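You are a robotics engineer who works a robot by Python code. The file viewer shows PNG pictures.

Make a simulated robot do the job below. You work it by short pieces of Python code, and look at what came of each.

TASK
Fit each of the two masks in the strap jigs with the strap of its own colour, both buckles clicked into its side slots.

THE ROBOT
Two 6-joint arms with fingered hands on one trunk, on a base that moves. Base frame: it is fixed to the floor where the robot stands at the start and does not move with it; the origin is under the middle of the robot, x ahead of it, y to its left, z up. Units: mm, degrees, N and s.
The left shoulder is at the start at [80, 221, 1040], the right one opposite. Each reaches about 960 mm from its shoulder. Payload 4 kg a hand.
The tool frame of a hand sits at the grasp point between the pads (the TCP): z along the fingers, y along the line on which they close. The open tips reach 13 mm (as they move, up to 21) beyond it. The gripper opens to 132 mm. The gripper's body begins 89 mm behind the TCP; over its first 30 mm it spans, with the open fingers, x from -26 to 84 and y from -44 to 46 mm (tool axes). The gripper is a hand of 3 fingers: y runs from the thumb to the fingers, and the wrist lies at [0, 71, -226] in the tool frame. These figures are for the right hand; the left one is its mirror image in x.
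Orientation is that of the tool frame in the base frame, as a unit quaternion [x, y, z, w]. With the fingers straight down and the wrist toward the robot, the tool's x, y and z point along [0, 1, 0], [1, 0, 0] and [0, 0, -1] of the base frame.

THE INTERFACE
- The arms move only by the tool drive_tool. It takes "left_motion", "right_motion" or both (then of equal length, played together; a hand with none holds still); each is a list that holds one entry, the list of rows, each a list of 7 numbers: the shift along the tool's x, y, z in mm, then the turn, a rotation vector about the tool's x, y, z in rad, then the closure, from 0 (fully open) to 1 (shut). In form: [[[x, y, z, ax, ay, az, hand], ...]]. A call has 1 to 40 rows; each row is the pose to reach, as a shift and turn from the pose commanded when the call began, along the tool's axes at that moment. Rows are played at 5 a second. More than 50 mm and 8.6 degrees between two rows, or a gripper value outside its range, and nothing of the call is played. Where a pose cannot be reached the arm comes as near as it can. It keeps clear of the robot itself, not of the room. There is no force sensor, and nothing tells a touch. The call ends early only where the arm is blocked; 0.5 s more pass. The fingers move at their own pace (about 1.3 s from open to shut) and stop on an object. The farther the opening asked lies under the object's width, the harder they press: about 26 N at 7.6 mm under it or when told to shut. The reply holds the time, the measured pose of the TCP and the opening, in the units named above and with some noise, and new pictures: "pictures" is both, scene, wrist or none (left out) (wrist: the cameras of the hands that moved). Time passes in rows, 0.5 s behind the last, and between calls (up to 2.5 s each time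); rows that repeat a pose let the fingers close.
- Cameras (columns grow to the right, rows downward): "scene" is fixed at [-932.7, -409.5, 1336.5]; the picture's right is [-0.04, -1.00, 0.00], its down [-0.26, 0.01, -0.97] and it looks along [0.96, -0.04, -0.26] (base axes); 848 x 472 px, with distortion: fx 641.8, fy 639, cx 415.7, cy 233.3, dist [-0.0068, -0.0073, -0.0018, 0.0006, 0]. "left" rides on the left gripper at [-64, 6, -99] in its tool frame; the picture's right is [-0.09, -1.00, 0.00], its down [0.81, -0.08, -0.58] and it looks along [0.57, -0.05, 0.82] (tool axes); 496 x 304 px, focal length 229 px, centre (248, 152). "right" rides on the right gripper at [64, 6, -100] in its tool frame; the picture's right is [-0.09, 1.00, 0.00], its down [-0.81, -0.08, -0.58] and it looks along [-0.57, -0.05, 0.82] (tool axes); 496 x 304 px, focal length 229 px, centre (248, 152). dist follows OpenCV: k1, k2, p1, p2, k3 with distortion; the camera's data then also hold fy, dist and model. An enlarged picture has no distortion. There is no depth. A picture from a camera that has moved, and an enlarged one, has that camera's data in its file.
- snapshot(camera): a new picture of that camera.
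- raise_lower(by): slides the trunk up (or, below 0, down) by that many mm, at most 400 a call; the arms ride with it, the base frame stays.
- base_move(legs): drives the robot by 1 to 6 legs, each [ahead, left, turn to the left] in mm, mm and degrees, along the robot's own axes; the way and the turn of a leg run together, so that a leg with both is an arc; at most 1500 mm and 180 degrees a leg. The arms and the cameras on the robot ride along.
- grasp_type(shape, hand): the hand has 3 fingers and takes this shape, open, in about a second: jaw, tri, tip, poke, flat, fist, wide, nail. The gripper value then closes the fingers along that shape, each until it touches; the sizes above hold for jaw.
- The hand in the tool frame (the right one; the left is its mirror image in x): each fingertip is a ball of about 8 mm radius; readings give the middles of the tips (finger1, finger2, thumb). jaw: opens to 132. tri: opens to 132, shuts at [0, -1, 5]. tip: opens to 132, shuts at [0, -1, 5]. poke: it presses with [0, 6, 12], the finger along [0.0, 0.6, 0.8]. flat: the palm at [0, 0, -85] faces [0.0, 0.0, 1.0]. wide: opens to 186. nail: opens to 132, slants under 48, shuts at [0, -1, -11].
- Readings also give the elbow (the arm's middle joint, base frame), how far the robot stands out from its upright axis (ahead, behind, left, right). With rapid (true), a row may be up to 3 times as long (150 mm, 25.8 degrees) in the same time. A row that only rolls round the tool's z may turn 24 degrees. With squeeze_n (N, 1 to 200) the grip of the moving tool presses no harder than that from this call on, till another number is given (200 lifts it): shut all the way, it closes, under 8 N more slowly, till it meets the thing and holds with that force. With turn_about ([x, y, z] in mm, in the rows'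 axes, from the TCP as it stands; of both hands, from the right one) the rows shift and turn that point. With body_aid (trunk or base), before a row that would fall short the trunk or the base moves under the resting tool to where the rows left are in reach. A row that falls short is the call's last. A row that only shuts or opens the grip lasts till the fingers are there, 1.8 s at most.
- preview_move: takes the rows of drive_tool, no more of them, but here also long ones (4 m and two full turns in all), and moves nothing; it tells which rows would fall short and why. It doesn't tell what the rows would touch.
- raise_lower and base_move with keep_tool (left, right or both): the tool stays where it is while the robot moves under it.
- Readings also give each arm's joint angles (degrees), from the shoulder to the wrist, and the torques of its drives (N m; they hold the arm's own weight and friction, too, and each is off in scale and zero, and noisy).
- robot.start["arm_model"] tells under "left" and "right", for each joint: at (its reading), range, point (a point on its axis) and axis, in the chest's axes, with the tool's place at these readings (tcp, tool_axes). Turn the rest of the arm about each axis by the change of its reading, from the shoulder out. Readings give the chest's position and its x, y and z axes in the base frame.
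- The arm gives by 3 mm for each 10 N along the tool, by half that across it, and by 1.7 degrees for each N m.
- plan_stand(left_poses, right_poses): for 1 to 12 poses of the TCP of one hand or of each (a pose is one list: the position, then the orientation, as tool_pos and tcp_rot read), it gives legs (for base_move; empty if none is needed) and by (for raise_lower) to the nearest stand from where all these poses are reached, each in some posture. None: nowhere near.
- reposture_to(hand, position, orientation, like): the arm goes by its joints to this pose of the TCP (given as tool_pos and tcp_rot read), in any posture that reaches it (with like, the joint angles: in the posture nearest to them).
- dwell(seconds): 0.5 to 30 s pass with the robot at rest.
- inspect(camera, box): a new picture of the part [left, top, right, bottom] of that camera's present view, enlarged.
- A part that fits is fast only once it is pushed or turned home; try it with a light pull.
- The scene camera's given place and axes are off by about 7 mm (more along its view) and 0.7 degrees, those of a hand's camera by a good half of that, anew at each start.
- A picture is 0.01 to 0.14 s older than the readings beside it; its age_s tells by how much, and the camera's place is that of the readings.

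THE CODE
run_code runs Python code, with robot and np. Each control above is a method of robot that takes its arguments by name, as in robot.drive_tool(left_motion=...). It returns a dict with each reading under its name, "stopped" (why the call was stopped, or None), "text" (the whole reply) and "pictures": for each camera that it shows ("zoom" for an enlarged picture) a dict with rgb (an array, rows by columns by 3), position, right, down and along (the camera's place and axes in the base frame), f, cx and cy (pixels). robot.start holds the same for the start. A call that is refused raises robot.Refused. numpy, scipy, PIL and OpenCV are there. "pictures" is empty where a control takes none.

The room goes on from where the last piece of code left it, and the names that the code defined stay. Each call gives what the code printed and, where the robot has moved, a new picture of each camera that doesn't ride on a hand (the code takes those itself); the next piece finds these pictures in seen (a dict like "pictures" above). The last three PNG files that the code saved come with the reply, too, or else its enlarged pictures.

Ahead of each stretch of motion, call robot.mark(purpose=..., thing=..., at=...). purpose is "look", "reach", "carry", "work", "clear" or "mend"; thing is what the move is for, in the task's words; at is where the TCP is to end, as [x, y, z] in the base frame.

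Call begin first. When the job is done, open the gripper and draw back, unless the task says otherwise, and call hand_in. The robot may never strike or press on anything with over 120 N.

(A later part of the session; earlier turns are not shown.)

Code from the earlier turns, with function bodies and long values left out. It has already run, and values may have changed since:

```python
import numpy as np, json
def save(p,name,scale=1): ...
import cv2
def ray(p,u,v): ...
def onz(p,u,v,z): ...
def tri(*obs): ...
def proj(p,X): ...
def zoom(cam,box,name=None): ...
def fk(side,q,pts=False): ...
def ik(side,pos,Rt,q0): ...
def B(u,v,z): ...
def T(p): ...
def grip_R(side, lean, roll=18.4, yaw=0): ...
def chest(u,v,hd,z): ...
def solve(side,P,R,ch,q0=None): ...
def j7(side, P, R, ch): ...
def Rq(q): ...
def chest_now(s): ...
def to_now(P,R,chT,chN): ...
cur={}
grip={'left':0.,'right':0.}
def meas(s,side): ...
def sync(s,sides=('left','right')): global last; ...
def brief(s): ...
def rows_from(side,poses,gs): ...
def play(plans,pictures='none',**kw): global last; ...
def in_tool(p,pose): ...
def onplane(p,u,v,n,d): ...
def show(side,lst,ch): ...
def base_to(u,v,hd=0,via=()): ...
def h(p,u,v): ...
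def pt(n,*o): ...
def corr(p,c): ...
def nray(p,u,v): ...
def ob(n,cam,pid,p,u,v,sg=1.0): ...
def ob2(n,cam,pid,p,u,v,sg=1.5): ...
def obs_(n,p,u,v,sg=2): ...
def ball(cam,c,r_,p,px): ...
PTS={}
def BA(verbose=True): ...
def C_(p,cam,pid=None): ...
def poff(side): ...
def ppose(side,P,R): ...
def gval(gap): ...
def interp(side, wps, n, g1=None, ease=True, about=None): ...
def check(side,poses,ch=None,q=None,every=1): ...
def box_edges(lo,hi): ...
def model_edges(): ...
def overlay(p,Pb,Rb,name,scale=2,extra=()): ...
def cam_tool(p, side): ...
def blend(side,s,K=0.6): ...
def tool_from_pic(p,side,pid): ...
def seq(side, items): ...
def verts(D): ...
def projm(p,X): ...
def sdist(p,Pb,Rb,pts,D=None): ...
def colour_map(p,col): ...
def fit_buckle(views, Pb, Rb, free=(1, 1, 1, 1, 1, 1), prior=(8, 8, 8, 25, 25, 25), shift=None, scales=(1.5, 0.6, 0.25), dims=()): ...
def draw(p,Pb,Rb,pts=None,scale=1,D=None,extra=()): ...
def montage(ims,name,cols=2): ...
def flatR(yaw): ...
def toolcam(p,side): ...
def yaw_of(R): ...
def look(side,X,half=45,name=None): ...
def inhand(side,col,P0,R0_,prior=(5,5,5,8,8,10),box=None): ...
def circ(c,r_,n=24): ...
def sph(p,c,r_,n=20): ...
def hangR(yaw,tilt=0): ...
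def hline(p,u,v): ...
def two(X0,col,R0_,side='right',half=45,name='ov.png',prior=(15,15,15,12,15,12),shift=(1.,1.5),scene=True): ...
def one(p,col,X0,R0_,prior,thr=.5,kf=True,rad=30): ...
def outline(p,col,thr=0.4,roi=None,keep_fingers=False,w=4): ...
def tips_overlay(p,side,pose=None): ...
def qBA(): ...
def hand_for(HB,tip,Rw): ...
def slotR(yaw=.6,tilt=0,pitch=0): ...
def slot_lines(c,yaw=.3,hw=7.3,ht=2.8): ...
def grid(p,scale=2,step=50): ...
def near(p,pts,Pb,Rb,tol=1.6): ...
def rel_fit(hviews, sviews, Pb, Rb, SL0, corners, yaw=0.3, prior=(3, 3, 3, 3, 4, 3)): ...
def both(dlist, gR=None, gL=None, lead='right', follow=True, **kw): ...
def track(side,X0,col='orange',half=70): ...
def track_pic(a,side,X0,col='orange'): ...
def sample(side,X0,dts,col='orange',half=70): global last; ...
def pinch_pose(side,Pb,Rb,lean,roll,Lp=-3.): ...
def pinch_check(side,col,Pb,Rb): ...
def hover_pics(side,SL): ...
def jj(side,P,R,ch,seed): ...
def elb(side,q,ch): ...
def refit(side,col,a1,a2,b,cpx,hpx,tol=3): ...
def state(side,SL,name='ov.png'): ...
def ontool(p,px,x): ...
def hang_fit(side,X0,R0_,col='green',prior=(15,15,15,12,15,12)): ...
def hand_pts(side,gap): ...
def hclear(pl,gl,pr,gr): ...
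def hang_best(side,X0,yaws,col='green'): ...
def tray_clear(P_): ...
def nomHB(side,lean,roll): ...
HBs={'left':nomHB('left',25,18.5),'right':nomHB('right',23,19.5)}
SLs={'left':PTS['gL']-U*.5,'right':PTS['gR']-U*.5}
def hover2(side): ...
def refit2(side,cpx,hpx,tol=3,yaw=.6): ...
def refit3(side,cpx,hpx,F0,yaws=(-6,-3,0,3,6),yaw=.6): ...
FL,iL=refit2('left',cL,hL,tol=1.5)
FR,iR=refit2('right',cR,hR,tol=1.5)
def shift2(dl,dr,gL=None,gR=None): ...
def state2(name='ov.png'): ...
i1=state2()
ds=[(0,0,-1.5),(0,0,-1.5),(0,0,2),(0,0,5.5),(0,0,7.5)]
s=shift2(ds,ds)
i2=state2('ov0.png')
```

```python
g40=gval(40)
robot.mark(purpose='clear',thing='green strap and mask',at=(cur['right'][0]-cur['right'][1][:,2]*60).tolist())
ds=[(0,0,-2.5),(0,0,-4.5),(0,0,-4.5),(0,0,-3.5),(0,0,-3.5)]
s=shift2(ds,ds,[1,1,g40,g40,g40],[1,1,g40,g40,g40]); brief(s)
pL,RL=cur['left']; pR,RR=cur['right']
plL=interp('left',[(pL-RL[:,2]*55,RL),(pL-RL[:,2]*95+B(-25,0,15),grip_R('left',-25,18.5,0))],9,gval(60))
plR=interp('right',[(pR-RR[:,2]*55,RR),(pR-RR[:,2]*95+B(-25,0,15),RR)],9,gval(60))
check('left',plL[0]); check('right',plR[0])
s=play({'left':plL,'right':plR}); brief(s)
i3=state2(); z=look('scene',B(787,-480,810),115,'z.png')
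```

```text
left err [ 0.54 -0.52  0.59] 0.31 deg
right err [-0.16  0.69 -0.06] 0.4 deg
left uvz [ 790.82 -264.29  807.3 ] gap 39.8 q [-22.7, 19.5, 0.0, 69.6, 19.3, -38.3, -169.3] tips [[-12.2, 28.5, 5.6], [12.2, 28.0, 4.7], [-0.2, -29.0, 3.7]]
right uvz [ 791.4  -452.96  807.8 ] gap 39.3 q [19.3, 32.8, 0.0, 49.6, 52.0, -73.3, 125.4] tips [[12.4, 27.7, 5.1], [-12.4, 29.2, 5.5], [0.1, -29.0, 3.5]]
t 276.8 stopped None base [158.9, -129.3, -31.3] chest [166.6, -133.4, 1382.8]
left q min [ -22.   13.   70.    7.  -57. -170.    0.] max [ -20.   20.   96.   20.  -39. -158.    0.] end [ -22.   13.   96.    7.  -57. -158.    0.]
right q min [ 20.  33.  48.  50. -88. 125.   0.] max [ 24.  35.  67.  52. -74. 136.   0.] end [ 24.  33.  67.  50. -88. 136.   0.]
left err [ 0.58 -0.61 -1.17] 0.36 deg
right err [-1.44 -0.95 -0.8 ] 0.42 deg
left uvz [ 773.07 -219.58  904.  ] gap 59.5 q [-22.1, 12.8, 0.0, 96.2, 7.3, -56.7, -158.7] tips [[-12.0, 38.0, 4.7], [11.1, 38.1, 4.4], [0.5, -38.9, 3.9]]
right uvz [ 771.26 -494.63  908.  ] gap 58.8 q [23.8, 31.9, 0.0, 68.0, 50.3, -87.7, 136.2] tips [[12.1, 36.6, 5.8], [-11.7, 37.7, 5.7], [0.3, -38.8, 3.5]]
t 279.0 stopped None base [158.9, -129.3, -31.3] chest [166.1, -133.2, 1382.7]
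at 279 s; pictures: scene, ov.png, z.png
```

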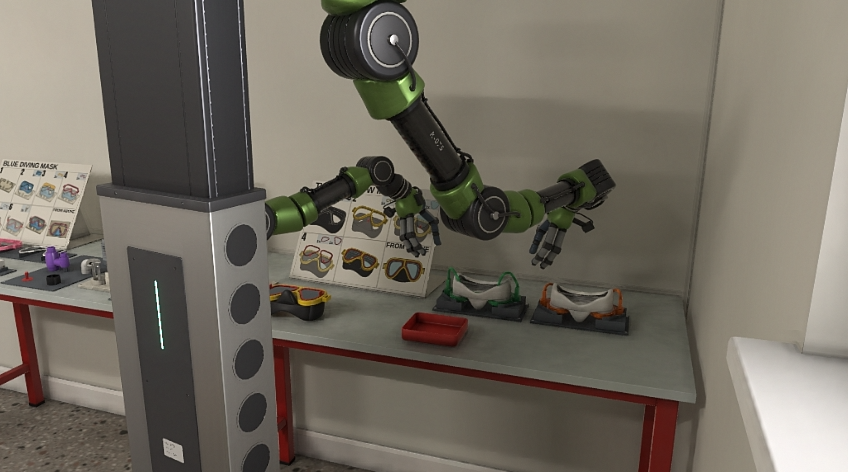

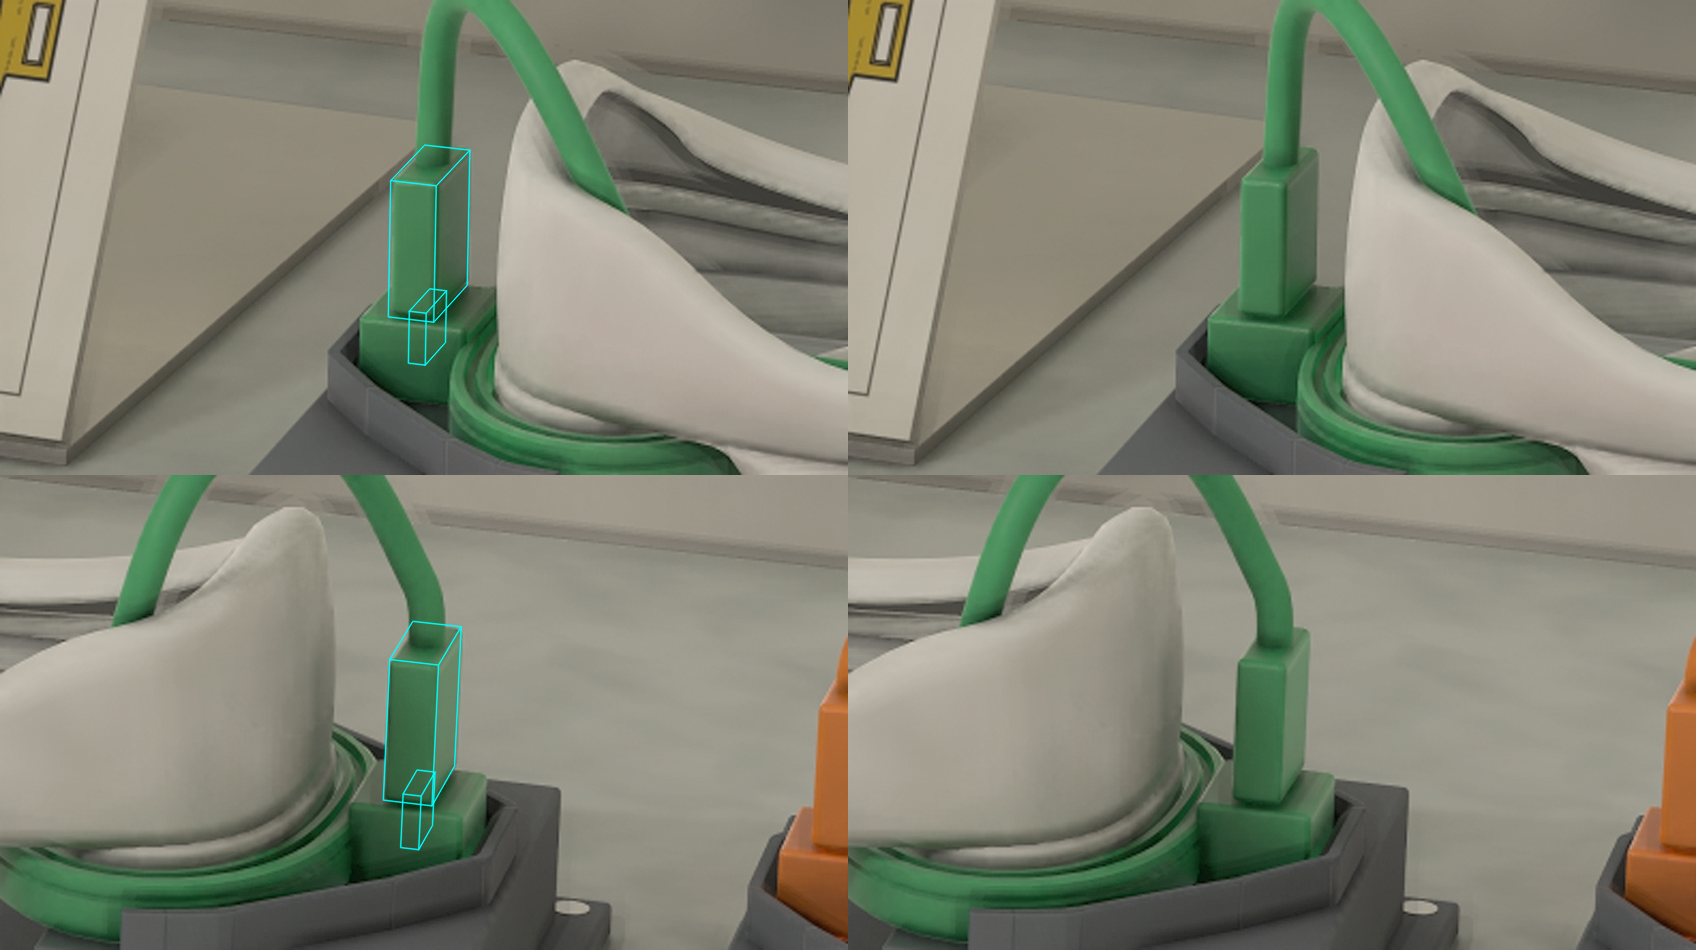

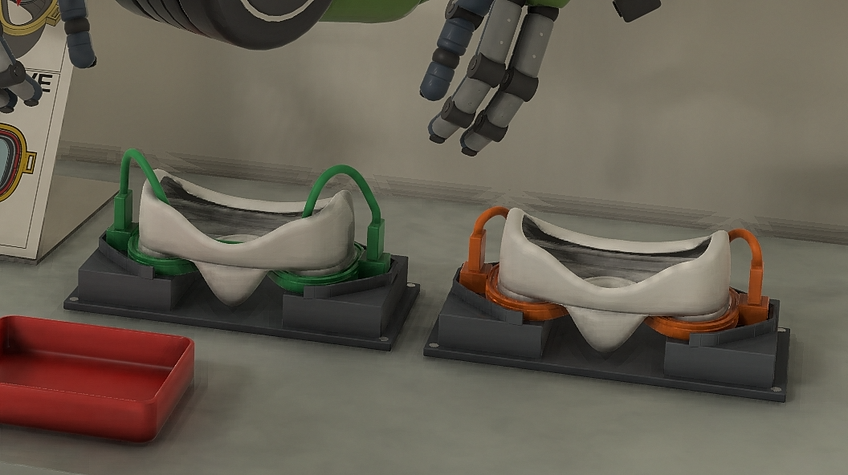

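```python
pL,RL=cur['left']; pR,RR=cur['right']
plL=interp('left',[(B(660,-150,975),RL)],8,0.); plR=interp('right',[(B(660,-520,985),RR)],8,0.)
check('left',plL[0]); check('right',plR[0])
robot.mark(purpose='clear',thing='both masks',at=plR[0][-1][0].tolist())
s=play({'left':plL,'right':plR}); brief(s)
ims=[]
for k in ('gL','gR','oL','oR'):
    z=look('scene',PTS[k]+[0,0,12],12); p=C_(z,'scene'); p['rgb']=np.clip((np.asarray(p['rgb'])/255.)**.7*255,0,255)
    c=proj(p,PTS[k]+[0,0,10]); x0,y0=int(c[0]-110),int(c[1]-130); ims.append(draw(p,None,None,scale=2)[2*y0:2*y0+540,2*x0:2*x0+440])
montage(ims,'ov.png',4)
now=robot.snapshot(camera='scene')['pictures']['scene']; st=robot.start['pictures']['scene']
montage([cv2.resize(np.asarray(x['rgb'])[170:370,240:720],None,fx=3,fy=3,interpolation=cv2.INTER_CUBIC) for x in (st,now)],'ov1.png',1)
montage([robot.snapshot(camera=c)['pictures'][c]['rgb'] for c in ('left','right')],'ov2.png')
```

```text
left q min [ -22.   -2.   98.    6.  -72. -158.    0.] max [ -22.   12.  127.    7.  -58. -156.    0.] end [ -22.   -2.  127.    6.  -72. -156.    0.]
right q min [  24.   24.   69.   50. -106.  137.    0.] max [ 33.  32.  94.  54. -89. 145.   0.] end [  33.   24.   94.   54. -106.  145.    0.]
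left err [0.5 0.3 0.2] 0.36 deg
right err [-1.9   0.68  0.1 ] 0.13 deg
left uvz [ 660.5 -149.7  975.2] gap 131.5 q [-22.4, -2.4, 0.0, 127.2, 6.2, -72.4, -156.4] tips [[-11.7, 73.2, 4.9], [12.6, 73.5, 4.5], [0.3, -74.7, 5.0]]
right uvz [ 658.1  -519.32  985.1 ] gap 132.0 q [33.2, 23.4, 0.0, 95.1, 54.4, -106.6, 145.3] tips [[12.0, 73.6, 4.6], [-12.2, 73.0, 5.1], [0.1, -74.9, 5.0]]
t 281.0 stopped None base [158.9, -129.3, -31.3] chest [165.7, -133.1, 1382.7]
at 281 s; pictures: scene, ov.png, ov1.png, ov2.png
```

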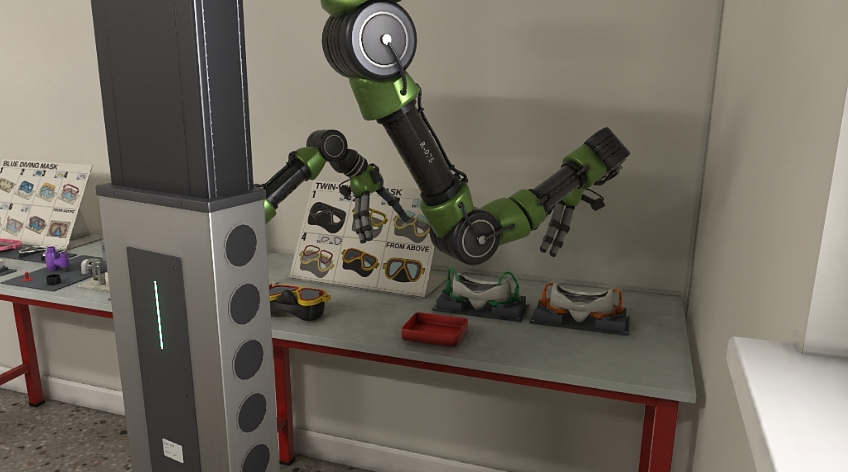

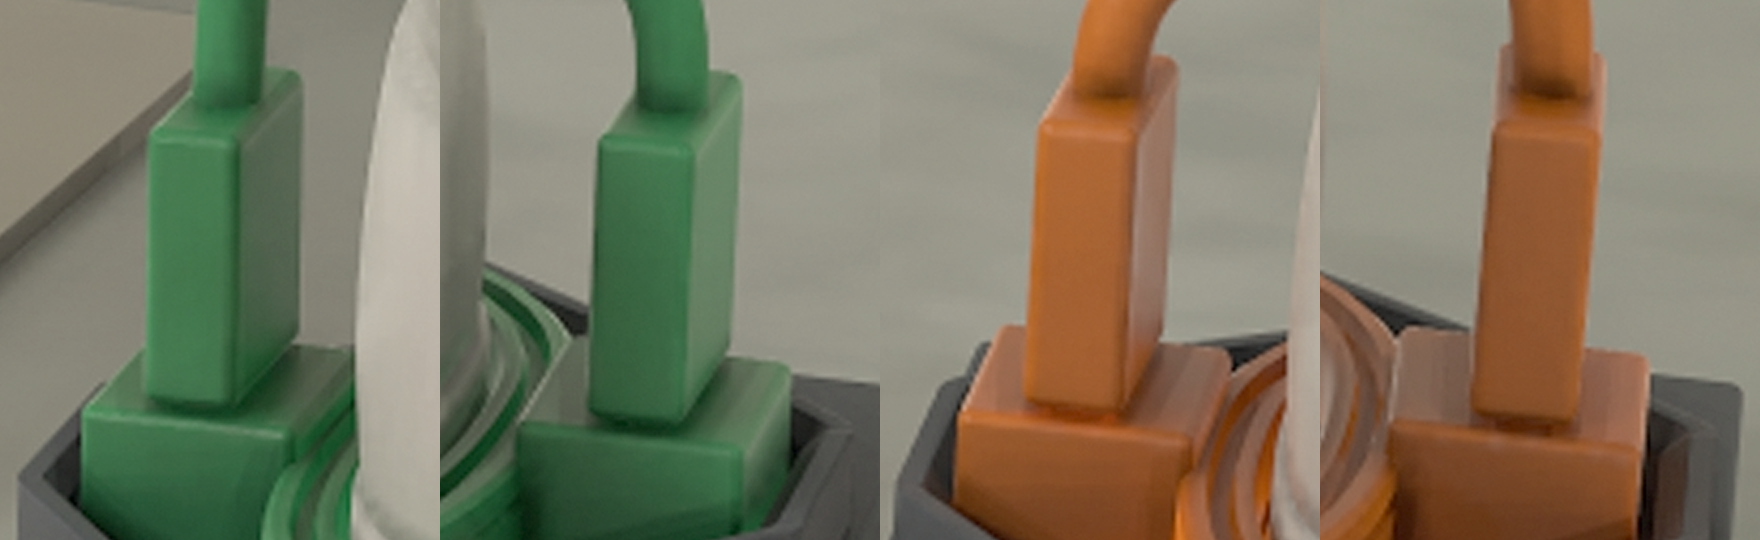

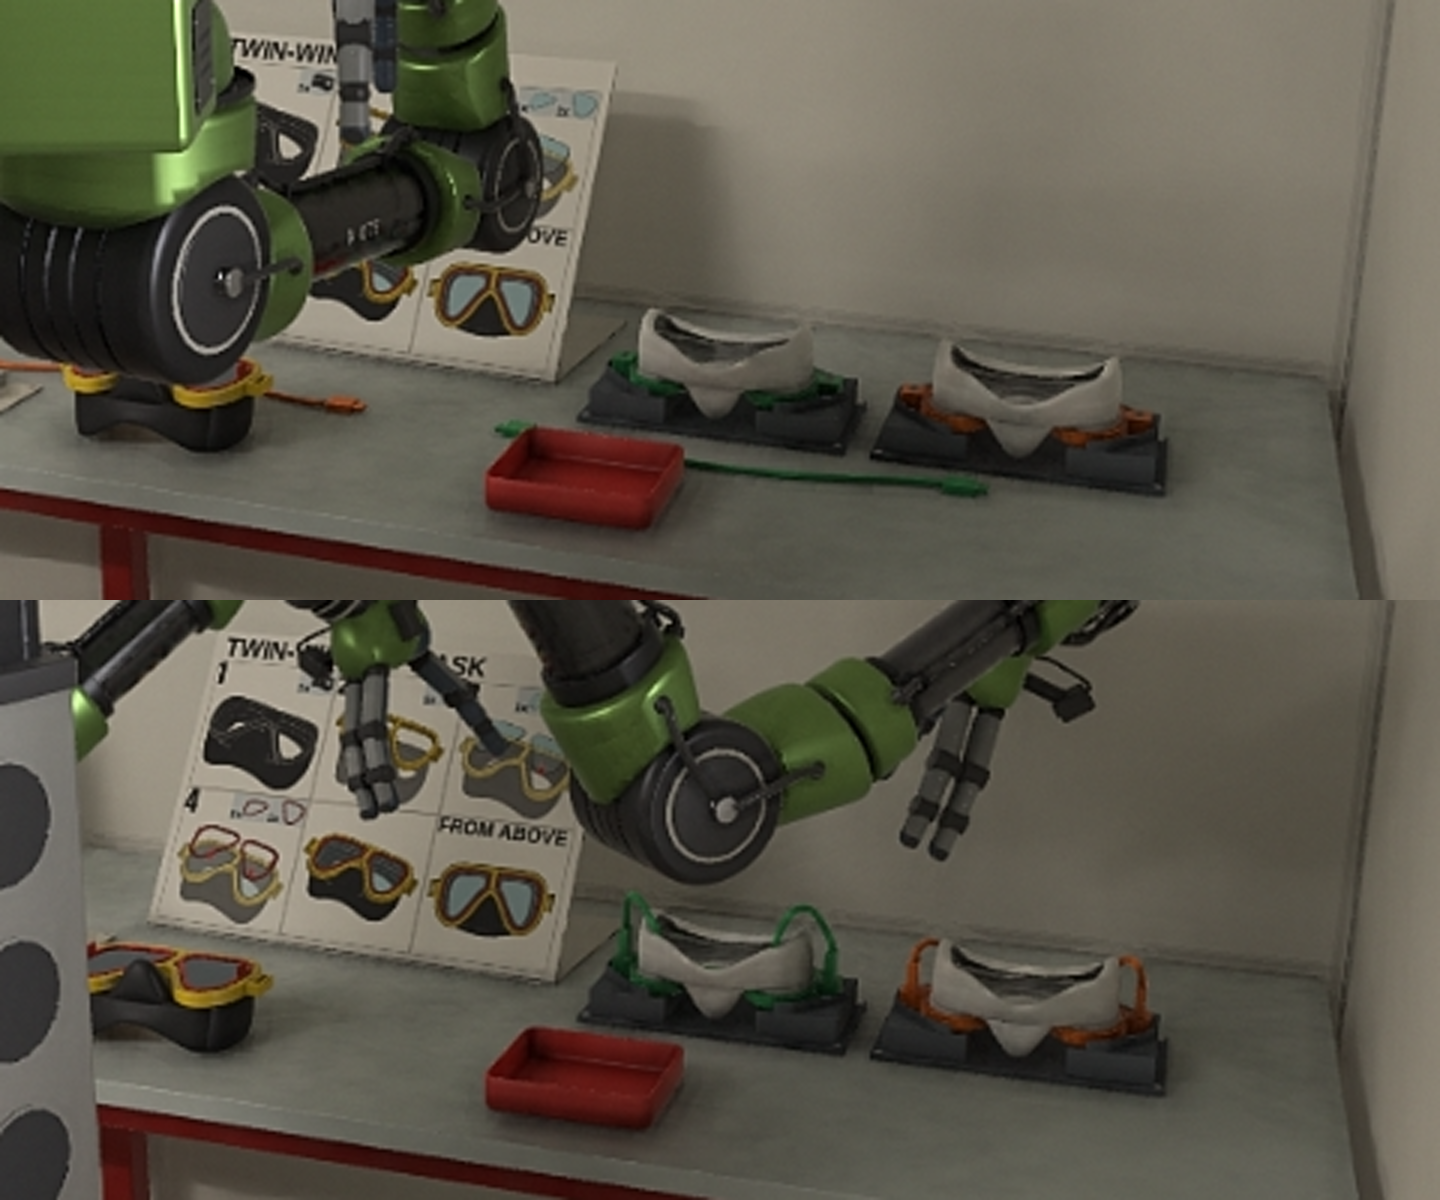

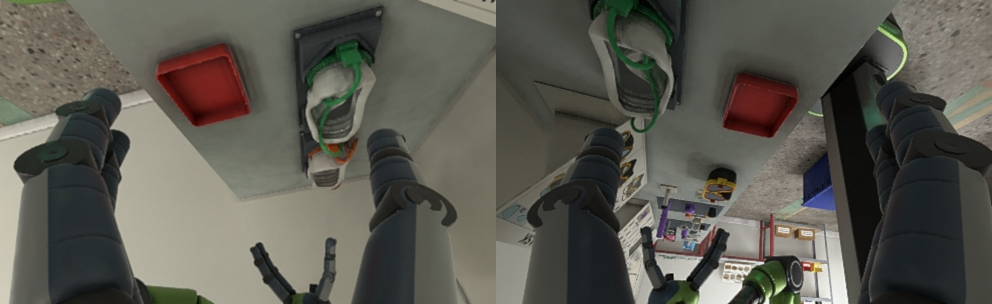

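Request:
hand_in()

```text
Handed in.
```

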